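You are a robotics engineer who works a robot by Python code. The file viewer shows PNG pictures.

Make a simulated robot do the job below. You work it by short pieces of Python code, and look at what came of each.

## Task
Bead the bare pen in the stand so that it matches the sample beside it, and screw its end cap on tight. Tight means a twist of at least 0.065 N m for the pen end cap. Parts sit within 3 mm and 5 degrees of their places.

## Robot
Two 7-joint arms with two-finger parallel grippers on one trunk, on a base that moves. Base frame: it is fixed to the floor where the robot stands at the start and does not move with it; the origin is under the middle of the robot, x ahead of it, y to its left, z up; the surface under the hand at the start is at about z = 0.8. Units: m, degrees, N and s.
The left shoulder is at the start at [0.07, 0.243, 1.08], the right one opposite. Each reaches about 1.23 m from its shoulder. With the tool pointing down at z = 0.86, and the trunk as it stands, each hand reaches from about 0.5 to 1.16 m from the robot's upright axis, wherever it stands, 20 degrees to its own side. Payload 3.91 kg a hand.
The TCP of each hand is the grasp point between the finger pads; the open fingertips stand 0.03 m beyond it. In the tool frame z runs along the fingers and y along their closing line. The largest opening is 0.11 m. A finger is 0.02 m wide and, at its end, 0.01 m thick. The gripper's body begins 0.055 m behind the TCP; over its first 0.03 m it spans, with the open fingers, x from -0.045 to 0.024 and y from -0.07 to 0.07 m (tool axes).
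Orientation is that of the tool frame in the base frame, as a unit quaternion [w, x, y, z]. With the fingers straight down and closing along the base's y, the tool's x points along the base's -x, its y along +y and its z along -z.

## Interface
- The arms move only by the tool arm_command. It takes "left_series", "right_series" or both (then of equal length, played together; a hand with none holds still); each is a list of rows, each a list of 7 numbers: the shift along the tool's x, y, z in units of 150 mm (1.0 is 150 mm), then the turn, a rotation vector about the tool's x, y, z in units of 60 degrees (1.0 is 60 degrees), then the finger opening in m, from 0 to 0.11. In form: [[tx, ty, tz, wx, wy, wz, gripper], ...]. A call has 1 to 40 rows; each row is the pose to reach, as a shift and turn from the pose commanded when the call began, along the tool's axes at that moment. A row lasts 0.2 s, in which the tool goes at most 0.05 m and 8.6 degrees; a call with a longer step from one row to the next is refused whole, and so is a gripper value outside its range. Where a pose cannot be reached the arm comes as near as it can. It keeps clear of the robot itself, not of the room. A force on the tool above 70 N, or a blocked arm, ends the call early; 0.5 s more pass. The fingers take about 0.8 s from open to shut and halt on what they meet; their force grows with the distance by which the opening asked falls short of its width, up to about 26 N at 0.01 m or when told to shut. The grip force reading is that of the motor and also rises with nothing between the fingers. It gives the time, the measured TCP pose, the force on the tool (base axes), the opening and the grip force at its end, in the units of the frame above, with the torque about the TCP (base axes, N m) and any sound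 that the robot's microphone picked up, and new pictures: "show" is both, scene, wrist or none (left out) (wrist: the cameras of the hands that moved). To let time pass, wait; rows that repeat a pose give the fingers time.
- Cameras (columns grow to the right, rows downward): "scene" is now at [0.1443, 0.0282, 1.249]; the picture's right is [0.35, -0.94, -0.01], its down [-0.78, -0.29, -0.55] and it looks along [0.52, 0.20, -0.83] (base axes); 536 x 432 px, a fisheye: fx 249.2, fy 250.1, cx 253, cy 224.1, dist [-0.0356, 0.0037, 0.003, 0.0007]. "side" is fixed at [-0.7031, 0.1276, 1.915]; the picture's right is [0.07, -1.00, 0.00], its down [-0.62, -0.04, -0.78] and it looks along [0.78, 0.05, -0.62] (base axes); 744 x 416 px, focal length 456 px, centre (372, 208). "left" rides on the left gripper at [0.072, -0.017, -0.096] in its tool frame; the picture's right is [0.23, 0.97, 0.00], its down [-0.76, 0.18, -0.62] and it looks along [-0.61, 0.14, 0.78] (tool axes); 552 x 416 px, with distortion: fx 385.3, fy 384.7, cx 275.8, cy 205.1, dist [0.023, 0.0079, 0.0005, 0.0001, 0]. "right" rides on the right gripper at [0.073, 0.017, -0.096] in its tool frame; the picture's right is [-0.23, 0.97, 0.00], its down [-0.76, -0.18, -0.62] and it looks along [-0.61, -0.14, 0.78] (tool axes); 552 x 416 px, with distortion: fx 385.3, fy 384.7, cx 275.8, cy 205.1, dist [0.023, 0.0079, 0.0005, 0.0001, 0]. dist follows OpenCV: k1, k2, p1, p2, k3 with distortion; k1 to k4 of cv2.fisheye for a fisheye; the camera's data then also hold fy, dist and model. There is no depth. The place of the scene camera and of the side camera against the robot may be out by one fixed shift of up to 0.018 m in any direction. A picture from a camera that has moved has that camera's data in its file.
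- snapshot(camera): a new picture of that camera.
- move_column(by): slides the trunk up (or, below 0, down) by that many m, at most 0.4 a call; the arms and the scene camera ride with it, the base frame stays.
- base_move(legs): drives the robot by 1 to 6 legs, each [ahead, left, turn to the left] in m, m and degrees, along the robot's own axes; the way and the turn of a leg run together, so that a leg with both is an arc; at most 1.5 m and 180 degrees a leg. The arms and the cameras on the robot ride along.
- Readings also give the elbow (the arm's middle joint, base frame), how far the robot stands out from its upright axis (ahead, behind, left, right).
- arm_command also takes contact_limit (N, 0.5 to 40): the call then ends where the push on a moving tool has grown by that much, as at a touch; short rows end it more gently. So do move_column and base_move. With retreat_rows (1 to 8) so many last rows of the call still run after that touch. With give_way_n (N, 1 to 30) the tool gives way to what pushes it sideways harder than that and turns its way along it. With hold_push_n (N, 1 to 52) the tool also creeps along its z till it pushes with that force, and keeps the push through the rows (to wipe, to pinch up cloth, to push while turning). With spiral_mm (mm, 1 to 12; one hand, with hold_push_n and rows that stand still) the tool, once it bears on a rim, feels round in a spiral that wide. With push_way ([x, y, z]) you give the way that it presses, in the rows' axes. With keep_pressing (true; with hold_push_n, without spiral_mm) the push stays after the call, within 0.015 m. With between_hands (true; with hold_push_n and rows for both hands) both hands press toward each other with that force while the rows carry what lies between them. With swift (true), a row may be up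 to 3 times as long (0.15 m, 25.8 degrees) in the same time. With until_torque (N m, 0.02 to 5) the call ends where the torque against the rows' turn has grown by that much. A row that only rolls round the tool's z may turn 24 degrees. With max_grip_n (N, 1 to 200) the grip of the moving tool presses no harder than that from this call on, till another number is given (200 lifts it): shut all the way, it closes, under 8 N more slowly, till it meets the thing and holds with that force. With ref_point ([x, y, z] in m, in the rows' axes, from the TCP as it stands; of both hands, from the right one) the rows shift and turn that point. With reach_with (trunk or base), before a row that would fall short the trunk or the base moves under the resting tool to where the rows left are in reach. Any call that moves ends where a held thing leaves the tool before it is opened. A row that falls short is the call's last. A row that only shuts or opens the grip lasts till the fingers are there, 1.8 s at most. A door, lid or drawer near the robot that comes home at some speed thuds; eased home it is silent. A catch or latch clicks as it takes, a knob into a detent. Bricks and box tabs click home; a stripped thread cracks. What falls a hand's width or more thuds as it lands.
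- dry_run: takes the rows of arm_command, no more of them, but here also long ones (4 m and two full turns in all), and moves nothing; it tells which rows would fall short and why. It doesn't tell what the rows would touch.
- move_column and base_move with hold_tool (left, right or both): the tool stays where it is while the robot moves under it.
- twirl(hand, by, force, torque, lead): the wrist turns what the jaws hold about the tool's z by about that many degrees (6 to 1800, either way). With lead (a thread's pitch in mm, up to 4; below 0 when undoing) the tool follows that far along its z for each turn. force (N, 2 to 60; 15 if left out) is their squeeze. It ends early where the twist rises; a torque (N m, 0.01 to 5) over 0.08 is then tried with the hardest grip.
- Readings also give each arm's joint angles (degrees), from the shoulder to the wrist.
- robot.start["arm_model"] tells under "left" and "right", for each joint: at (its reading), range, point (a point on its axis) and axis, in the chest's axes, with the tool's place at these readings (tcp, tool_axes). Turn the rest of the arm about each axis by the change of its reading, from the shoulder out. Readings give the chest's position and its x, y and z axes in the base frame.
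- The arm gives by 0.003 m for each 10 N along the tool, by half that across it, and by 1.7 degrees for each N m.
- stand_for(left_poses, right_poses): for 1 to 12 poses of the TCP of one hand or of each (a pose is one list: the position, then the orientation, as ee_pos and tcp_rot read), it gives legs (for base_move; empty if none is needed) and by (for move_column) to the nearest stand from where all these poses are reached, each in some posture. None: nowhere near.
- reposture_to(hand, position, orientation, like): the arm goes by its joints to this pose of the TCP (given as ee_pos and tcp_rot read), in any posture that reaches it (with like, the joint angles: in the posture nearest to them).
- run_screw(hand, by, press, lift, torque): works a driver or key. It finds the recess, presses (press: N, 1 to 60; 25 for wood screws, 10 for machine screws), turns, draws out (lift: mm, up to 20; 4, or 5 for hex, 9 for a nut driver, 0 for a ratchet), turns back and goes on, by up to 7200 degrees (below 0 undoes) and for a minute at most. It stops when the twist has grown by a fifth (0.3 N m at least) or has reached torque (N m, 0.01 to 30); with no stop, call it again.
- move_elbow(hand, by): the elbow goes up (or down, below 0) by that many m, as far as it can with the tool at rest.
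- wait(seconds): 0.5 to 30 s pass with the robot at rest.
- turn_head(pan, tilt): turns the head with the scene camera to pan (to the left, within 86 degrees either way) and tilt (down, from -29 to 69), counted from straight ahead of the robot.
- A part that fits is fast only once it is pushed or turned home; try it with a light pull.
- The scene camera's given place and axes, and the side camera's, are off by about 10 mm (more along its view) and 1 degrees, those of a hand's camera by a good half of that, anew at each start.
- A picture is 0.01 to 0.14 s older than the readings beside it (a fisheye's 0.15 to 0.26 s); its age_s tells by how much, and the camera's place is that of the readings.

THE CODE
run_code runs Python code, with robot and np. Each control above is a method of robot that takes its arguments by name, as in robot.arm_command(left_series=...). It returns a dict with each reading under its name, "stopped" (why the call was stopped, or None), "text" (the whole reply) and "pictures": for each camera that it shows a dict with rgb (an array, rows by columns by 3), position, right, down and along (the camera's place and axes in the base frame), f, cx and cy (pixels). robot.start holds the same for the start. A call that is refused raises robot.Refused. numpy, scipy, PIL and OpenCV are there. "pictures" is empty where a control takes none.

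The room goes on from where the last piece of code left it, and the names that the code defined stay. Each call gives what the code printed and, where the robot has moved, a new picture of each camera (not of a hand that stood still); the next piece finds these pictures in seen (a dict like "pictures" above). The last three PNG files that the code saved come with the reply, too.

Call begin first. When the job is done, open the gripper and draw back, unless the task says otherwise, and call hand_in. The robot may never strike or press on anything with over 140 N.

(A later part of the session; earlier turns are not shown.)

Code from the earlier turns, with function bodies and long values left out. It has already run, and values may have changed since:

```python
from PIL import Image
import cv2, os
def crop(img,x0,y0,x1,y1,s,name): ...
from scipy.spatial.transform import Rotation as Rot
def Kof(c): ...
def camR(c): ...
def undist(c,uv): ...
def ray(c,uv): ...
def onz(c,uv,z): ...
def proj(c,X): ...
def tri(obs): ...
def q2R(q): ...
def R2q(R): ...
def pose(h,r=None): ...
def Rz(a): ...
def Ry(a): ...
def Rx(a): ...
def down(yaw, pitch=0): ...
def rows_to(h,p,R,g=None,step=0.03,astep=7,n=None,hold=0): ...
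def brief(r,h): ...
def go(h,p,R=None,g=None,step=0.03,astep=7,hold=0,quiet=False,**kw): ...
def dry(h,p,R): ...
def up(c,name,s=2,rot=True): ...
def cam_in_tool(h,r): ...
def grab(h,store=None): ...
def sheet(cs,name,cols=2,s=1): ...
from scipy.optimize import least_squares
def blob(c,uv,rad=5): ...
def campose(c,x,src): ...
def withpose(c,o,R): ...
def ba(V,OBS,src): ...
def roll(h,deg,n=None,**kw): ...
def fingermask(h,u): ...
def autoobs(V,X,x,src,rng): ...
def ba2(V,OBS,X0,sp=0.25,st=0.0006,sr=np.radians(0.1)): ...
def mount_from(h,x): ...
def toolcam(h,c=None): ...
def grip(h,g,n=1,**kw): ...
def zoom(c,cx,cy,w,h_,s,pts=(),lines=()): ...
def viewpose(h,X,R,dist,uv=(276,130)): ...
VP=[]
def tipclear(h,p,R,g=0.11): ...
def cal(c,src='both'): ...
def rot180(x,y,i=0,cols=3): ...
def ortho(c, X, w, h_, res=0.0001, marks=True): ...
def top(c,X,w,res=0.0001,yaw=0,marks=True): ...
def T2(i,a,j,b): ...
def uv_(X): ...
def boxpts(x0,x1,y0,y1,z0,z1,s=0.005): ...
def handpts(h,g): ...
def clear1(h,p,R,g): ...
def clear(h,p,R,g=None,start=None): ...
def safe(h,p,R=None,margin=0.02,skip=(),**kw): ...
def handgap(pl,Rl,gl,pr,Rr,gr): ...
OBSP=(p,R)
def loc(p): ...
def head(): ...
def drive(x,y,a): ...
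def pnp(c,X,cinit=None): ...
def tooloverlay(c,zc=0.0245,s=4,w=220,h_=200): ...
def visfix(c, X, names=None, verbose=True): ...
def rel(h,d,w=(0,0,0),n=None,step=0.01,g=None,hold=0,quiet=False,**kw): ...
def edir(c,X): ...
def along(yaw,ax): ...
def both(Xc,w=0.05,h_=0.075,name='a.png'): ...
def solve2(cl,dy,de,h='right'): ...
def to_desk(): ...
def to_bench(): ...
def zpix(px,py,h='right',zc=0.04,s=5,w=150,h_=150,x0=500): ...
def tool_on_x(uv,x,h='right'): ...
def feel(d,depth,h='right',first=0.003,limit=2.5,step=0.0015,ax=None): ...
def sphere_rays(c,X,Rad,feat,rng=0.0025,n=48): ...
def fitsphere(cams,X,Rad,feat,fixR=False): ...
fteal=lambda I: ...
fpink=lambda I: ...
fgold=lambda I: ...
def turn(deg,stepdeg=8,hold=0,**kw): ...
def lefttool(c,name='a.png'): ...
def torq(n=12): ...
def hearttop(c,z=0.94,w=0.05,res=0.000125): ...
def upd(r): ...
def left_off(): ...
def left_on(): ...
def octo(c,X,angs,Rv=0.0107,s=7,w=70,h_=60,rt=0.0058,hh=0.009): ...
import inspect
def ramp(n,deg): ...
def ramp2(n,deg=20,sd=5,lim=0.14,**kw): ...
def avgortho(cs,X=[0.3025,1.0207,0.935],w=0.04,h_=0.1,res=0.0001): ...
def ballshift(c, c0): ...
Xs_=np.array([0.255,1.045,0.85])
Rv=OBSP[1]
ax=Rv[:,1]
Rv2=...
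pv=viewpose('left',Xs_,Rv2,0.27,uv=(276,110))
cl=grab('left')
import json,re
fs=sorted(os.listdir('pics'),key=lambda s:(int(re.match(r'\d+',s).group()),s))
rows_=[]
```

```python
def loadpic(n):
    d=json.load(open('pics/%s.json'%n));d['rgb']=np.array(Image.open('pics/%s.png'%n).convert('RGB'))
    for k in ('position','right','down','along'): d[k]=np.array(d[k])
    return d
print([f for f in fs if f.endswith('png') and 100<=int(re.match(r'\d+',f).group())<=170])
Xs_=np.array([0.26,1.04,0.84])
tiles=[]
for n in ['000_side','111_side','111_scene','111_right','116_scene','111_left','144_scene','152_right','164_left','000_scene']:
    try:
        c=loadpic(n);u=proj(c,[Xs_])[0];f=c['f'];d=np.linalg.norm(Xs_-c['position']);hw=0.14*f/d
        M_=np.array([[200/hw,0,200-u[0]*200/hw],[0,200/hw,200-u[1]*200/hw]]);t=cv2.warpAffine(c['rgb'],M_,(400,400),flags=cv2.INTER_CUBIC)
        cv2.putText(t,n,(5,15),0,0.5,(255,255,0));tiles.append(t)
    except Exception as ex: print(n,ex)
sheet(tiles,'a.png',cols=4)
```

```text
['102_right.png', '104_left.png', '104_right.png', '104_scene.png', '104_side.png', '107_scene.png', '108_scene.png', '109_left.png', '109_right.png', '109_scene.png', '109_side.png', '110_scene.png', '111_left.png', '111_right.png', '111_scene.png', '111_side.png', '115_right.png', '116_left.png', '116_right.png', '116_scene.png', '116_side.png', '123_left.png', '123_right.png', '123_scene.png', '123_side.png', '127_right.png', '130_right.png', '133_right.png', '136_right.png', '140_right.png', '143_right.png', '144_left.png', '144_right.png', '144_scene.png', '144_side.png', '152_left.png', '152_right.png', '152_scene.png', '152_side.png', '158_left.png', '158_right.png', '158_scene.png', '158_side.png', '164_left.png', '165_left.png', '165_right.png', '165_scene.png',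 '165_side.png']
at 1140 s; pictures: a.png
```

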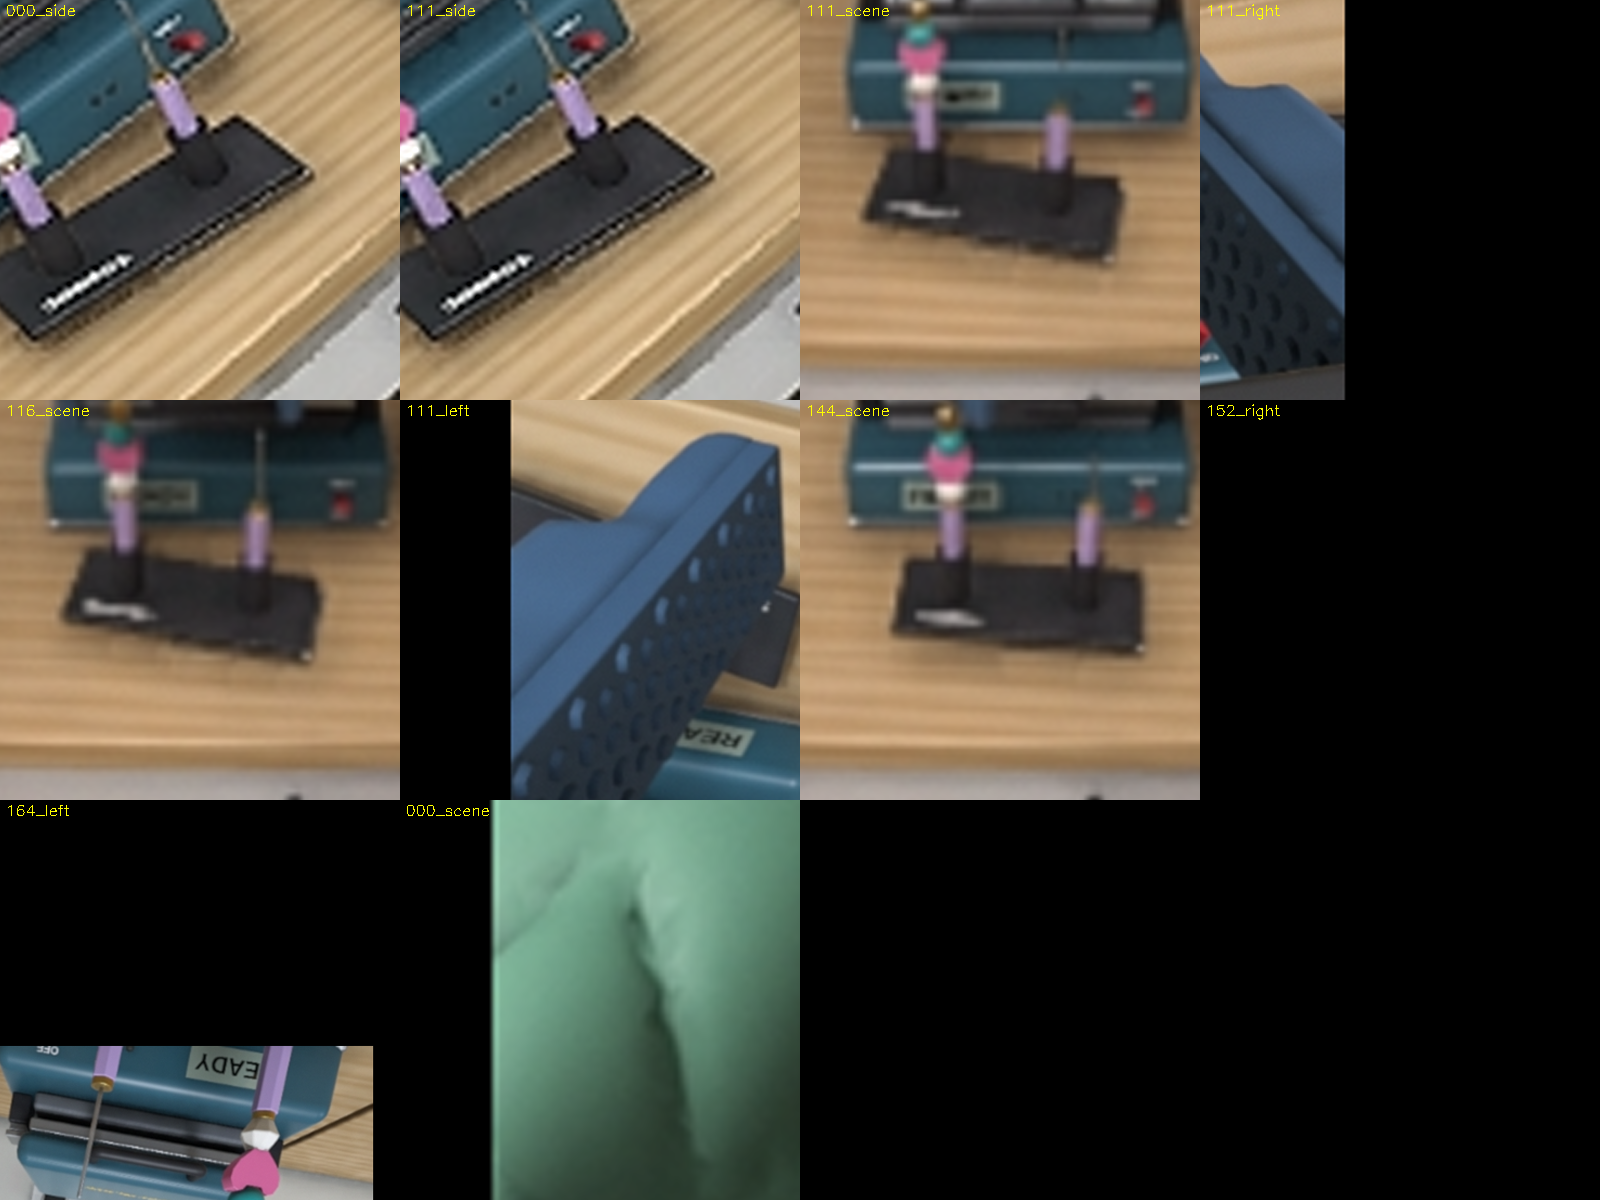

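```python
def zoomat(c,X,half,N=500,rot=False,gain=1.0,gamma=1.0,txt=''):
    u=proj(c,[X])[0];d=np.linalg.norm(np.array(X)-c['position']);hw=half*c['f']/d;s=N/2/hw
    t=cv2.warpAffine(c['rgb'],np.array([[s,0,N/2-u[0]*s],[0,s,N/2-u[1]*s]]),(N,N),flags=cv2.INTER_CUBIC)
    t=(np.clip((t/255.)**gamma*gain,0,1)*255).astype(np.uint8)
    if rot: t=t[::-1,::-1].copy()
    cv2.putText(t,txt,(5,15),0,0.5,(255,255,0));return t
tiles=[zoomat(loadpic(n),[0.245,1.045,0.825],0.11,700,rot=('right' in n),gamma=0.6,txt=n) for n in ['115_right','140_right','143_right','127_right']]
sheet(tiles,'a.png',cols=2)
tiles=[zoomat(loadpic(n),X,0.12,700,gamma=0.7,txt=n) for n,X in [('000_side',[0.225,1.06,0.825]),('111_scene',[0.245,1.045,0.825]),('165_side',[0.225,1.06,0.825]),('158_scene',[0.245,1.045,0.825])]]
sheet(tiles,'b.png',cols=2)
```

```text
at 1140 s; pictures: a.png, b.png
```

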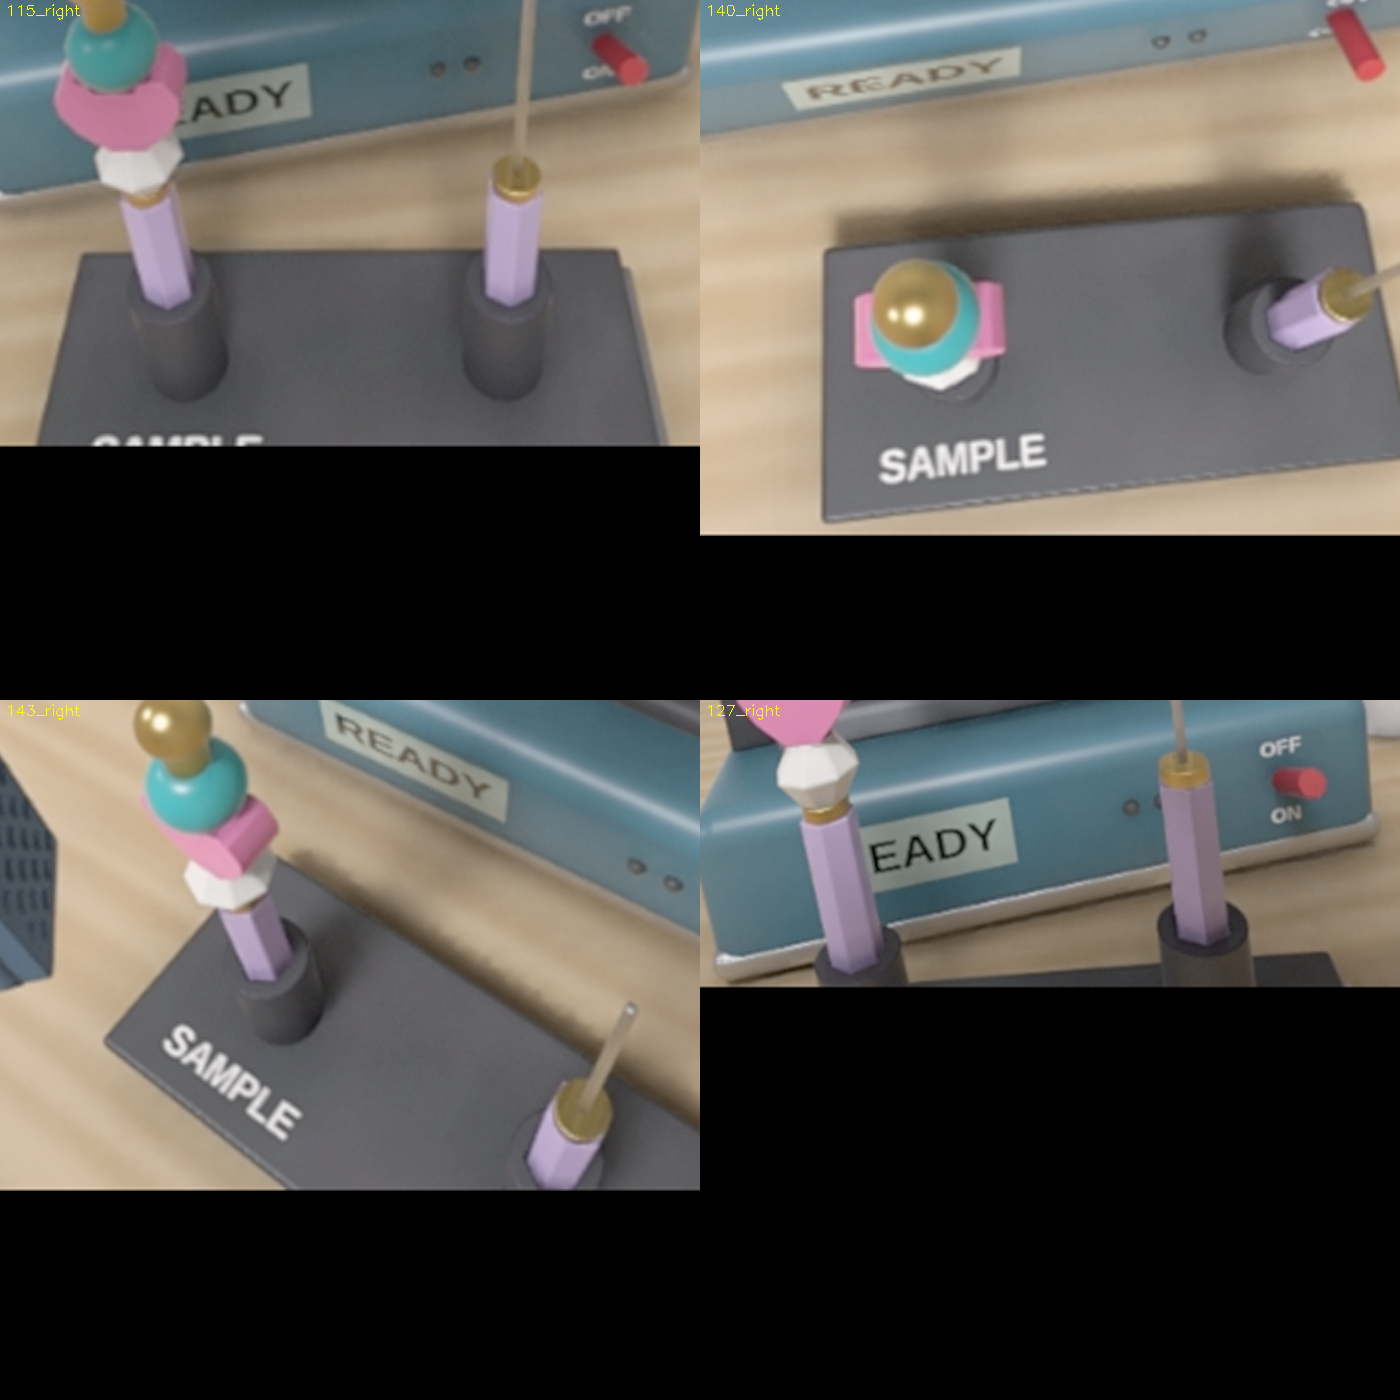

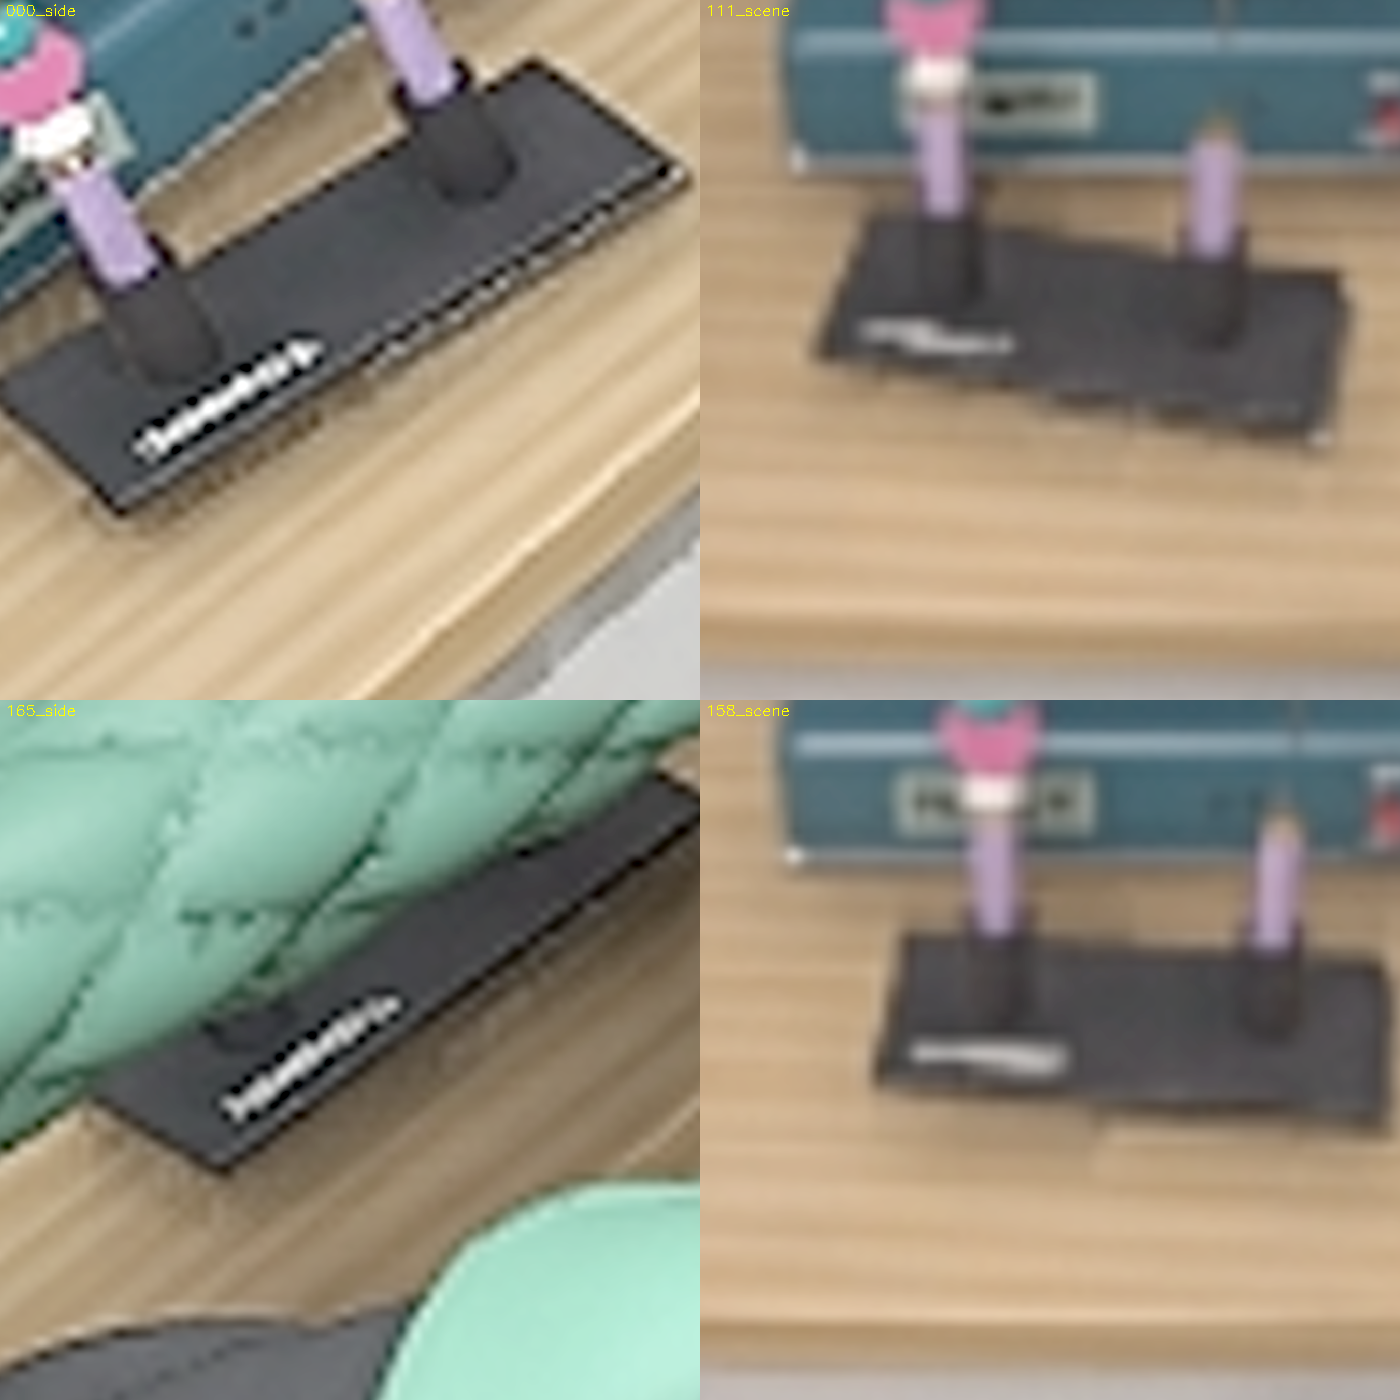

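```python
VS=[cl]
Xs_=np.array([0.29,1.03,0.82])
for yaw,dist,uv in [(-115,0.33,(276,70)),(175,0.33,(276,80))]:
    R=down(yaw);pv=viewpose('right',Xs_,R,dist,uv=uv);pv[2]=max(pv[2],1.045)
    p0,R0=pose('right');y0=np.degrees(np.arctan2(-R0[1,0],-R0[0,0]))
    d=(y0-yaw)%360
    r=rel('right',[0,0,max(0,1.05-p0[2])],step=0.02,quiet=True)
    r=turn(d,12)
    print(pv,clear('right',pv,R))
    r=safe('right',pv,R,margin=0.02,step=0.02)
    grab('right',VS)
tiles=[zoomat(c,[0.275,1.035,0.82],0.11,700,gamma=0.7) for c in VS[1:]]
sheet(tiles,'a.png',cols=2)
```

```text
right t 1142.2 p [0.3055 1.0212 1.0493] z [-0.0083  0.0018 -1.    ] yaw -115.2 F [-0.5, -1.1, 0.3] T [-0.01, -0.04, -0.01] gap 0.0437 0.0 stop None
[78.5, 27.0, -73.6, 95.3, -99.7, 101.1, 69.0] ["right joints allow a turn about the tool's z of: [110.0, -240.0]"]
[0.3137 1.0612 1.045 ] {'sample': 0.052, 'bare': 0.035, 'hot': 0.065}
right t 1143.7 p [0.312  1.0627 1.043 ] z [-0.0017 -0.0011 -1.    ] yaw -115.1 F [0.4, -0.6, 0.4] T [0.0, -0.01, -0.01] gap 0.0437 0.1 stop None
right t 1146.6 p [0.3124 1.0613 1.0527] z [ 0.0042  0.0038 -1.    ] yaw 175.0 F [-0.7, 0.5, 0.0] T [-0.02, 0.02, 0.01] gap 0.0437 0.0 stop None
[79.8, 24.3, -74.3, 88.8, -100.5, 100.8, 135.2] ["right joints allow a turn about the tool's z of: [40.0, -300.0]"]
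[0.3344 1.0163 1.045 ] {'sample': 0.077, 'bare': 0.035, 'hot': 0.067}
right t 1147.7 p [0.3347 1.0162 1.0435] z [-0.0002 -0.004  -1.    ] yaw 175.1 F [-0.9, -0.2, -0.7] T [0.02, -0.03, 0.01] gap 0.0437 0.1 stop None
at 1148 s; pictures: scene, right, side, a.png
```

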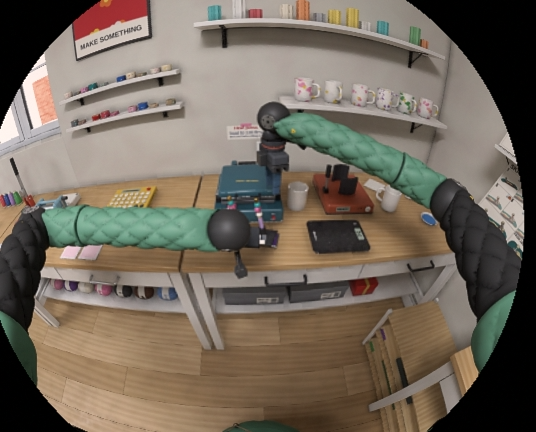

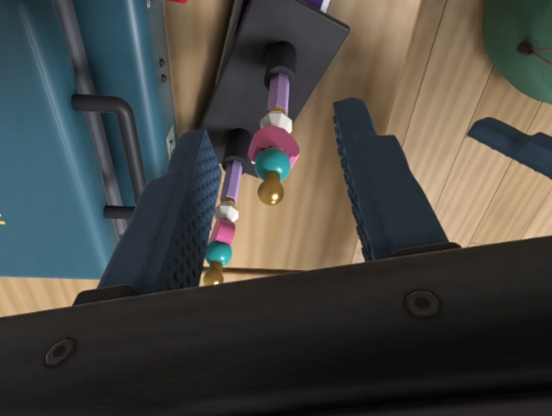

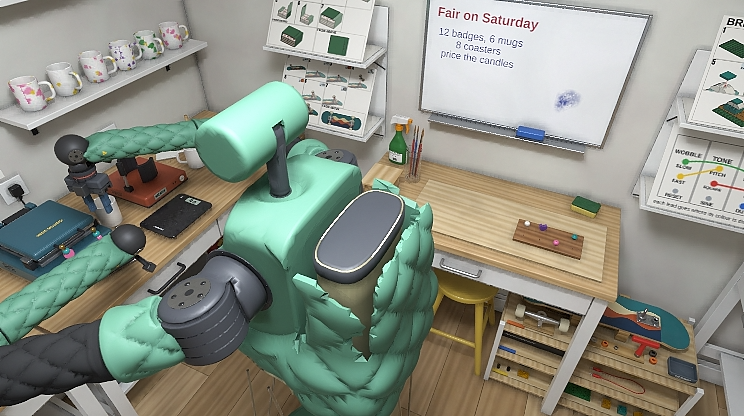

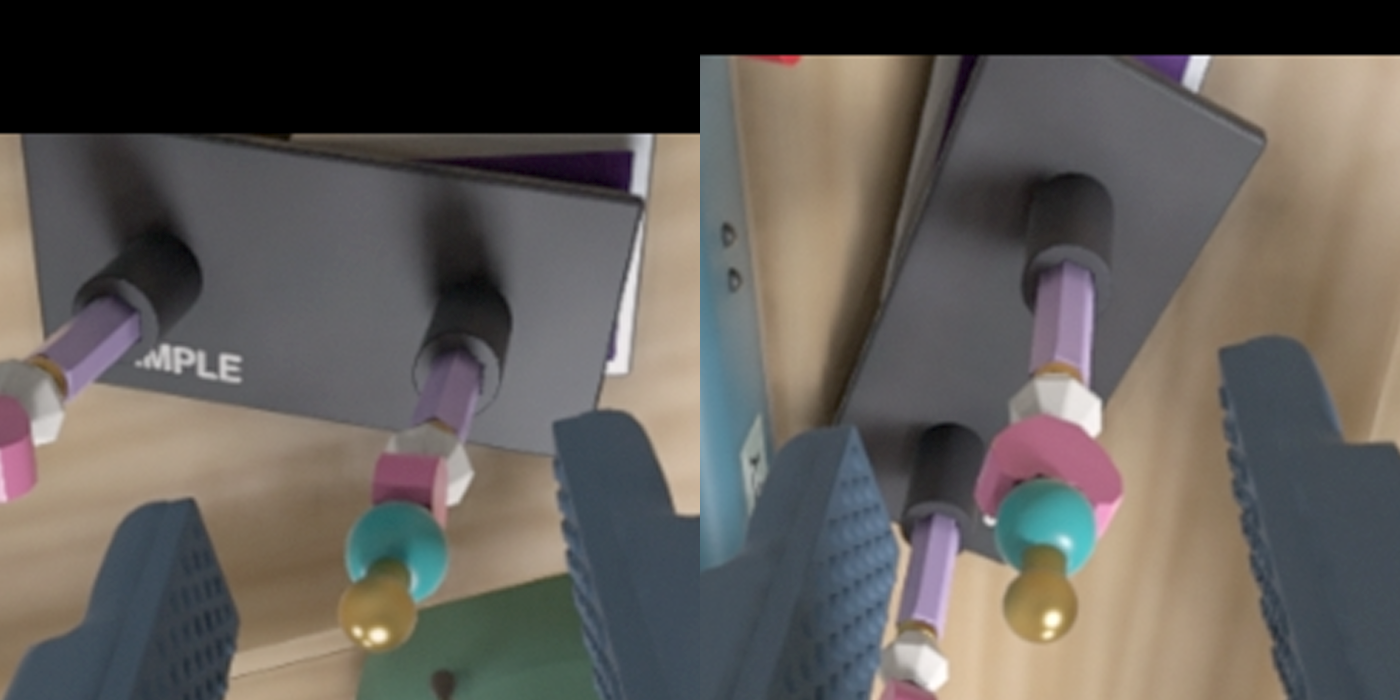

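```python
Xs_=np.array([0.30,1.03,0.815])
R=down(160);pv=viewpose('right',Xs_,R,0.33,uv=(276,125));pv[2]=max(pv[2],1.03);print(pv,clear('right',pv,R))
r=safe('right',pv,R,margin=0.02,step=0.02);grab('right',VS)
r=rel('right',[0,0,0.02],step=0.02,quiet=True)
r=turn(-85,12)
R=down(-115);pv=viewpose('right',Xs_,R,0.36,uv=(276,110));pv[2]=max(pv[2],1.05);print(pv,clear('right',pv,R))
r=safe('right',pv,R,margin=0.02,step=0.02);grab('right',VS)
tiles=[zoomat(c,[0.28,1.035,0.82],0.11,750,gamma=0.7) for c in VS[3:]]
sheet(tiles,'a.png',cols=2)
```

```text
[0.3671 0.9875 1.03  ] {'bare': 0.033, 'hot': 0.07}
right t 1149.9 p [0.3658 0.9882 1.0295] z [ 0.0007  0.0039 -1.    ] yaw 160.1 F [0.3, 0.0, -0.2] T [-0.05, 0.03, -0.02] gap 0.0437 0.0 stop None
right t 1153.2 p [0.3682 0.9878 1.0504] z [-0.0043  0.0067 -1.    ] yaw -114.5 F [-0.8, 0.4, -0.9] T [0.0, -0.01, -0.01] gap 0.0437 0.0 stop None
[79.7, 34.4, -75.4, 99.3, -97.7, 99.4, 65.8] ["right joints allow a turn about the tool's z of: [110.0, -230.0]"]
[0.3491 1.0942 1.05  ] {'bare': 0.039, 'hot': 0.065}
right t 1155.6 p [0.3489 1.0934 1.0482] z [ 0.0066 -0.0029 -1.    ] yaw -115.2 F [-0.2, 0.0, 0.1] T [-0.02, 0.02, 0.02] gap 0.0437 0.1 stop None
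at 1156 s; pictures: scene, right, side, a.png
```

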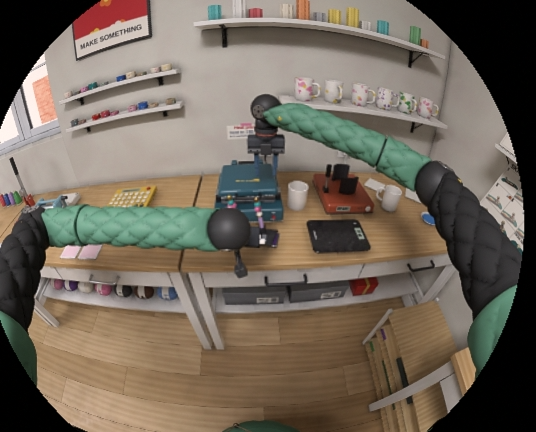

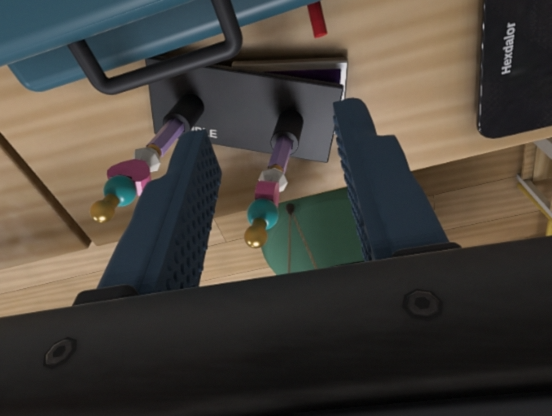

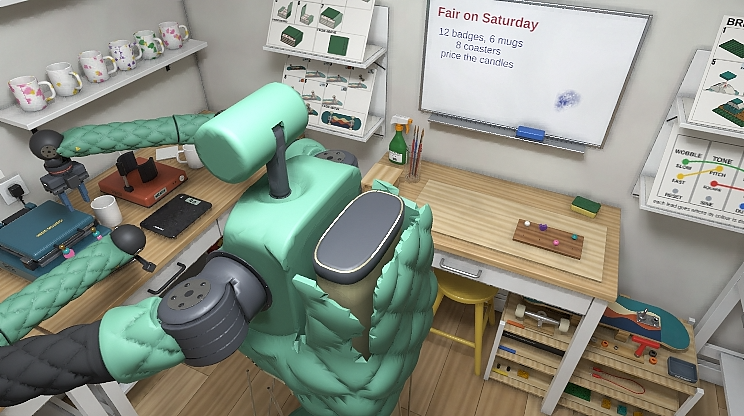

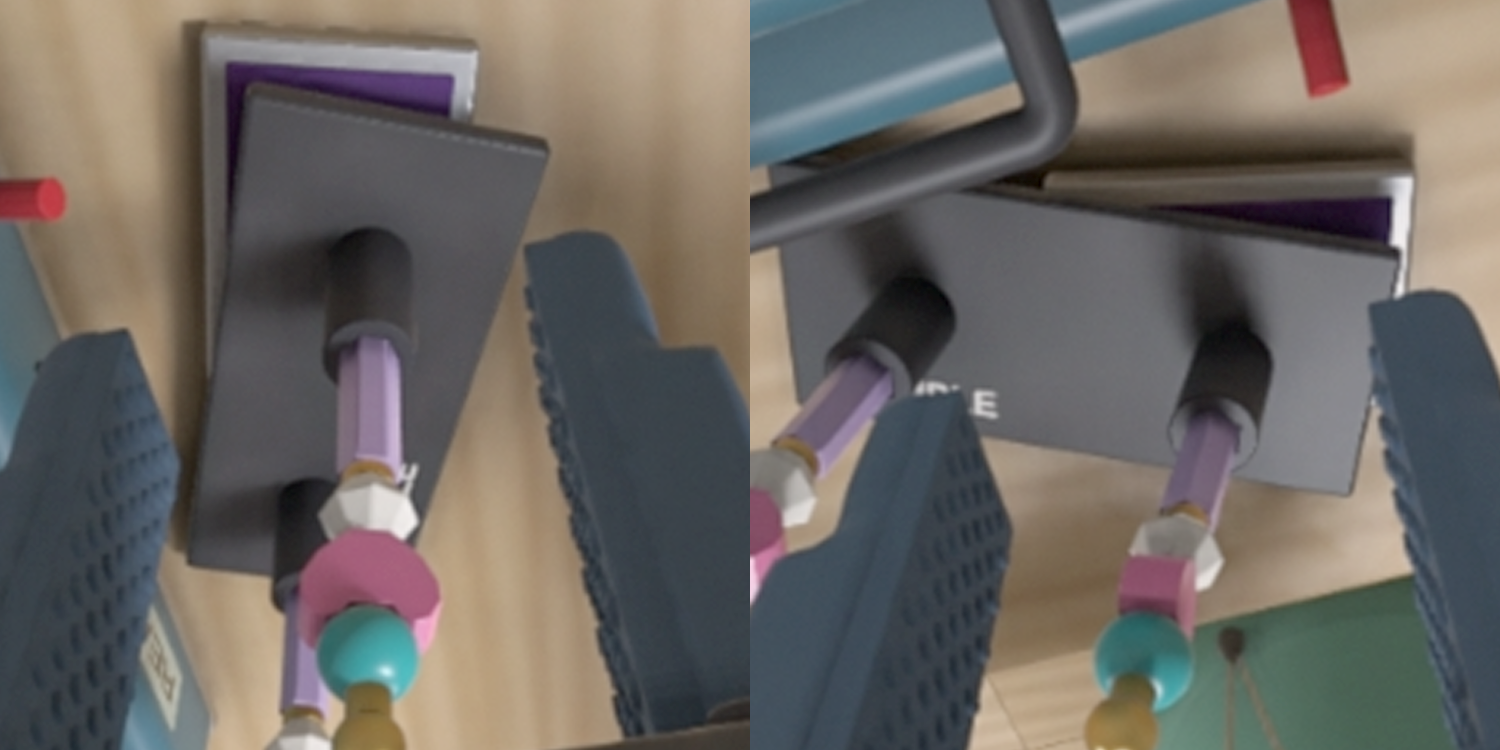

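```python
def unzoom(c,X,half,N,xy):
    u=proj(c,[X])[0];d=np.linalg.norm(np.array(X)-c['position']);hw=half*c['f']/d;s=N/2/hw
    return u+(np.array(xy,float)-N/2)/s
u3=lambda xy:unzoom(VS[3],[0.28,1.035,0.82],0.11,750,xy)
u4=lambda xy:unzoom(VS[4],[0.28,1.035,0.82],0.11,750,xy)
u1=lambda xy:unzoom(VS[1],[0.275,1.035,0.82],0.11,700,xy)
u2=lambda xy:unzoom(VS[2],[0.275,1.035,0.82],0.11,700,xy)
u0=lambda xy:np.array([76+400-1-((xy[0]+0.5)/3-0.5),280-1-((xy[1]+0.5)/3-0.5)])
CS=[cal(c) for c in VS]
a_,b_=0.0827,0.0362
obs=[(3,u3((248,92)),(a_,b_,0)),(3,u3((549,152)),(a_,-b_,0)),(3,u3((189,563)),(-a_,b_,0)),
     (4,u4((648,258)),(a_,b_,0)),(4,u4((601,494)),(a_,-b_,0)),(1,u1((642,205)),(a_,b_,0)),(2,u2((565,141)),(a_,-b_,0)),
     (0,u0((291,607)),(-a_,-b_,0)),(0,u0((1030,795)),(a_,-b_,0)),(0,u0((1057,615)),(a_,b_,0)),
     (3,u3((370,654)),(0.045,0,0.127)),(4,u4((393,664)),(0.045,0,0.127)),(1,u1((396,552)),(0.045,0,0.127)),(2,u2((346,528)),(0.045,0,0.127)),(0,u0((867,58)),(0.045,0,0.127)),(0,u0((477,52)),(-0.045,0,0.127))]
def res(x):
    R=Rot.from_euler('ZYX',x[3:6],degrees=True).as_matrix()
    return np.concatenate([proj(CS[i],[x[:3]+R@np.array(P_)])[0]-uv for i,uv,P_ in obs])
so_=least_squares(res,[0.26,1.05,0.825,-40,-10,0]);print(so_.x,np.round(so_.fun,1))
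ST=so_.x;RS=Rot.from_euler('ZYX',ST[3:6],degrees=True).as_matrix()
for P_ in [(a_,b_,0),(a_,-b_,0),(-a_,-b_,0),(-a_,b_,0),(0.045,0,0),(0.045,0,0.024),(0.045,0,0.148),(-0.045,0,0.148)]: print(P_,ST[:3]+RS@np.array(P_))
def tri2(L):
    f=lambda X:np.concatenate([proj(CS[i],[X])[0]-uv for i,uv in L]);s=least_squares(f,[0.3,1.03,0.82]);return s.x,np.round(s.fun,1)
print('tin BR top',tri2([(3,u3((204,40))),(4,u4((664,175)))]))
print('tin FR top',tri2([(3,u3((478,52))),(1,u1((629,374)))]))
print('pad BR',tri2([(3,u3((227,64))),(4,u4((641,199))),(1,u1((633,152)))]))
print('pad FR',tri2([(3,u3((454,76))),(1,u1((615,359)))]))
```

```text
[  0.2761   1.0475   0.8233 -42.9284  -9.8376   1.4389] [ 1.   4.2  0.1  1.7  1.5  0.6  0.3  0.6 -0.2  1.3  0.3  1.2 -0.2  1.7 -1.4 -1.   0.9  4.6  1.   4.9  1.  -1.2  1.6 -2.2  2.7  1.2  1.2 -1.   0.2 -3.  -3.
 -6.5]
(0.0827, 0.0362, 0) [0.3603 1.0186 0.8383]
(0.0827, -0.0362, 0) [0.3112 0.9654 0.8365]
(-0.0827, -0.0362, 0) [0.1919 1.0764 0.8082]
(-0.0827, 0.0362, 0) [0.241  1.1296 0.81  ]
(0.045, 0, 0) [0.3085 1.0173 0.8309]
(0.045, 0, 0.024) [0.3051 1.0197 0.8546]
(0.045, 0, 0.148) [0.2875 1.0318 0.9767]
(-0.045, 0, 0.148) [0.2226 1.0922 0.9613]
tin BR top (array([0.3734, 1.0253, 0.8133]), array([ 0.3,  0.3,  0.3, -0.3]))
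tin FR top (array([0.334 , 0.9701, 0.8096]), array([ 0.1,  0. ,  0. , -0.1]))
pad BR (array([0.3656, 1.0241, 0.8127]), array([ 0.3,  0.5,  0.3, -1.1,  0.3,  0.6]))
pad FR (array([0.333 , 0.9778, 0.812 ]), array([-0.1, -0. , -0. ,  0.1]))
at 1156 s; pictures: none, as the robot has not moved
```

```python
zt_=0.816
BR=[onz(CS[3],u3((204,40)),zt_),onz(CS[4],u4((664,175)),zt_)];FR=[onz(CS[3],u3((478,52)),zt_),onz(CS[1],u1((629,374)),zt_)];BL=[onz(CS[4],u4((293,186)),zt_)]
print('BR',BR,'FR',FR,'BL',BL)
br=np.mean(BR,0);fr=np.mean(FR,0);bl=BL[0]
print('width',np.linalg.norm(br-fr),'len',np.linalg.norm(BR[1]-bl),'yaw',np.degrees(np.arctan2(*(BR[1]-bl)[[1,0]])),np.degrees(np.arctan2(*(BR[0]-FR[0])[[1,0]]))-90)
cI=cal(VP[0]);cp=loadpic('115_right')
uI=lambda xy:unzoom(cp,[0.245,1.045,0.825],0.11,700,(699-xy[0],699-xy[1]))
bl0=onz(cI,uI((81,254)),0.825);br0=onz(cI,uI((619,251)),0.825);fl0=onz(cI,uI((39,440)),0.825)
y0=np.degrees(np.arctan2(*(br0-bl0)[[1,0]]));print('start plate',bl0,br0,np.linalg.norm(br0-bl0),y0)
e1=Rz(y0)@[1,0,0];e2=Rz(y0)@[0,1,0];C0=(bl0+br0)/2-b_*e2;print('start centre',C0)
tb=onz(cI,uI((629,268)),zt_);tf=onz(cI,uI((668,445)),zt_);print('start tin BR',tb,'in plate frame',(tb-C0)@e1,(tb-C0)@e2,(tf-C0)@e1,(tf-C0)@e2,np.degrees(np.arctan2(*(tb-tf)[[1,0]]))-90)
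print('now centre',ST[:3],'moved',np.linalg.norm((ST[:3]-C0)[:2]),'tin BR moved',br-tb)
Image.fromarray(np.hstack([top(cI,[0.26,1.05,0.82],0.24,0.0004,0),top(CS[3],[0.26,1.05,0.817],0.24,0.0004,0)])).save('a.png')
```

```text
BR [array([0.3741, 1.0247, 0.816 ]), array([0.3732, 1.0263, 0.816 ])] FR [array([0.3359, 0.9697, 0.816 ]), array([0.3343, 0.9728, 0.816 ])] BL [array([0.295 , 1.0837, 0.816 ])]
width 0.06655105318554133 len 0.0970631339996119 yaw -36.28575808356186 -34.81149182227129
start plate [0.1939 1.1224 0.825 ] [0.3343 1.0319 0.825 ] 0.16699740407654445 -32.81115469987769
start centre [0.2445 1.0467 0.825 ]
start tin BR [0.3376 1.0297 0.816 ] in plate frame 0.08748629360734468 0.03621826459251065 0.08778064387002942 -0.01696062609919128 -32.494020301222406
now centre [0.2761 1.0475 0.8233] moved 0.03162869000113824 tin BR moved [ 0.036  -0.0042  0.    ]
at 1156 s; pictures: a.png
```

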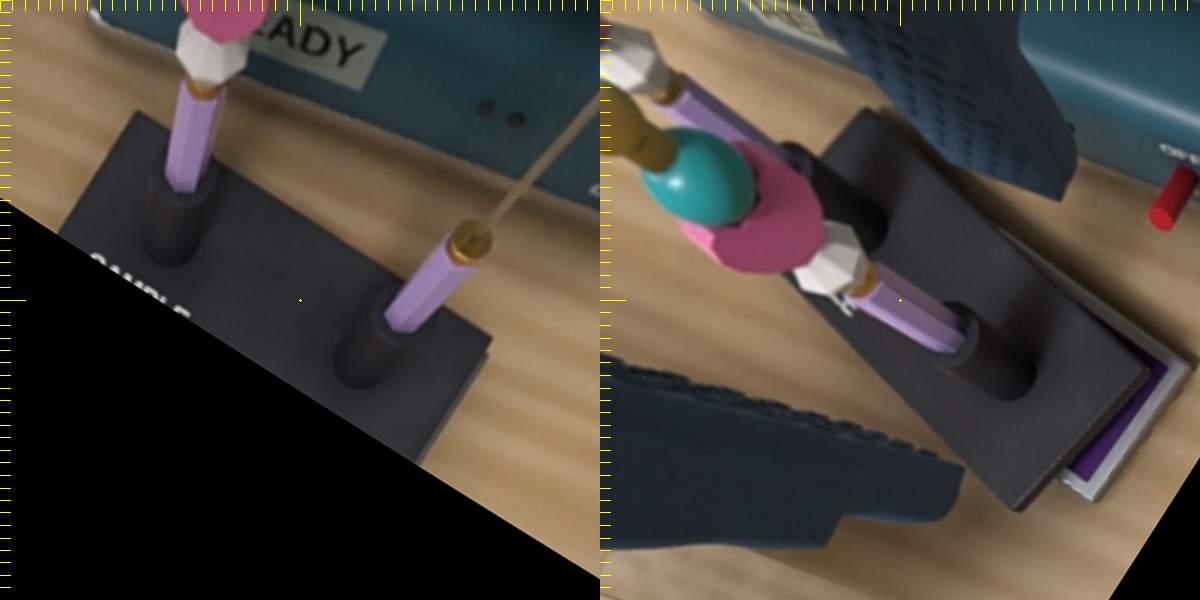

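```python
def sframe(ST): return np.array(ST[:3],float),Rot.from_euler('ZYX',ST[3:6],degrees=True).as_matrix()
def Rrel(P):
    P=np.radians(P);return np.array([[0,-np.sin(P),-np.cos(P)],[-1,0,0],[0,np.cos(P),-np.sin(P)]]).T
def lgrip(ST,P=40,hz=0.024):
    o,R=sframe(ST);Rh=R@Rrel(P);return o+R@np.array([0.045,0,hz])-0.019*Rh[:,2],Rh
def sclear(h,p,R,g,ST):
    Q=handpts(h,g)@R.T+p;o,Rs=sframe(ST);q=(Q-o)@Rs;out={}
    for n,x in (('sample',-0.045),('mine',0.045)):
        rad=np.where(q[:,2]>0.096,0.015,0.011);out[n]=np.hypot(np.maximum(np.hypot(q[:,0]-x,q[:,1])-rad,0),np.maximum(q[:,2]-0.156,0)).min()
    out['plate']=np.linalg.norm(np.maximum(np.abs(q-[0,0,-0.01])-[0.0835,0.0365,0.01],0),axis=1).min()
    c=clear1(h,p,R,g);out.update({k:v for k,v in c.items() if k in('hot','sw','bench','mug')})
    return {k:round(float(v),4) for k,v in out.items() if v<0.1}
def spath(h,p,R,g,ST,start=None):
    p0,R0=start or pose(h);w=Rot.from_matrix(R0.T@R).as_rotvec();o={}
    for t in np.linspace(0,1,20):
        for n,v in sclear(h,p0+(p-p0)*t,R0@Rot.from_rotvec(w*t).as_matrix(),g,ST).items(): o[n]=min(o.get(n,9),v)
    return o
def standlines(ST):
    o,R=sframe(ST);L=[[(a_,b_,0),(a_,-b_,0),(-a_,-b_,0),(-a_,b_,0),(a_,b_,0)],[(0.045,0,0),(0.045,0,0.155)],[(-0.045,0,0),(-0.045,0,0.155)]]
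    a=np.linspace(0,2*np.pi,24)
    for x in (0.045,-0.045):
        for z in (0,0.038): L.append([(x+0.011*np.cos(t),0.011*np.sin(t),z) for t in a])
    return [np.array(l)@R.T+o for l in L]
def overlay(c,L,s=2,rot=False,gamma=0.7):
    cc=cal(c);t=cv2.resize((255*(c['rgb']/255.)**gamma).astype(np.uint8),None,fx=s,fy=s,interpolation=cv2.INTER_CUBIC)
    for l in L:
        pts=np.concatenate([np.linspace(l[i],l[i+1],6) for i in range(len(l)-1)])
        uv=(proj(cc,pts)+0.5)*s-0.5;cv2.polylines(t,[np.round(uv*16).astype(np.int32)],False,(0,255,0),1,cv2.LINE_AA,4)
    return t[::-1,::-1].copy() if rot else t
pG,RG=lgrip(ST);o,Rs=sframe(ST)
pP=pG-0.06*Rs[:,1]+0.02*Rs[:,2]
print(pG,RG[:,2],pP)
print(spath('left',pP,RG,0.11,ST),spath('left',pG,RG,0.046,ST,start=(pP,RG)))
print(robot.dry_run(left_series=rows_to('left',pP,RG))['text'][:300]);print(robot.dry_run(left_series=rows_to('left',pG,RG))['text'][:300])
STg=np.array([0.24,1.05,0.825,-33,0,0]);pE,RE=lgrip(STg);print(robot.dry_run(left_series=rows_to('left',pE,RE))['text'][:300])
print(handgap(pG,RG,0.046,*pose('right'),0.044))
```

```text
[0.2935 1.0102 0.8663] [ 0.6106  0.5    -0.6142] [0.25   0.968  0.8845]
{'bench': 0.0341, 'mine': 0.0597, 'plate': 0.0361, 'sample': 0.0391, 'hot': 0.0945} {'sample': 0.0181, 'mine': 0.012, 'plate': 0.0085, 'bench': 0.0214, 'hot': 0.0533, 'sw': 0.0569}
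every row is in reach
every row is in reach
every row is in reach
0.1276023165644906
at 1156 s; pictures: scene, side
```

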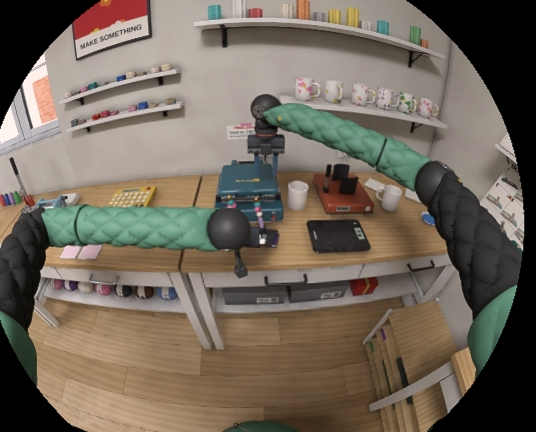

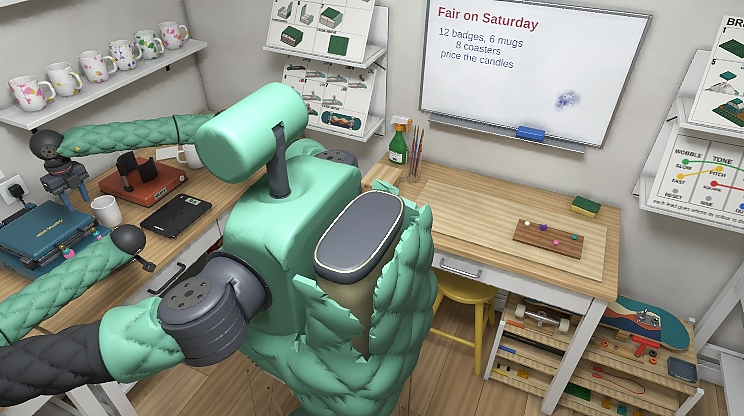

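```python
r=grip('left',0.046,3)
r=go('left',pP+[0,0,0.02],RG,step=0.015,astep=5,contact_limit=4)
r=go('left',pP,RG,step=0.01,contact_limit=4)
cl=grab('left');cr=grab('right')
Image.fromarray(overlay(cl,standlines(ST),rot=True)).save('a.png')
Image.fromarray(overlay(cr,standlines(ST))).save('b.png')
```

```text
left t 1161.4 p [0.2501 0.9675 0.9024] z [ 0.6102  0.5004 -0.6142] yaw 58.8 F [-0.6, -0.3, -0.2] T [-0.01, 0.01, -0.03] gap 0.0455 0.0 stop None
left t 1162.6 p [0.2525 0.9678 0.8858] z [ 0.6166  0.4971 -0.6104] yaw 59.5 F [0.0, 0.5, -1.1] T [-0.01, 0.0, -0.01] gap 0.0455 0.1 stop None
at 1164 s; pictures: scene, left, side, a.png, b.png
```

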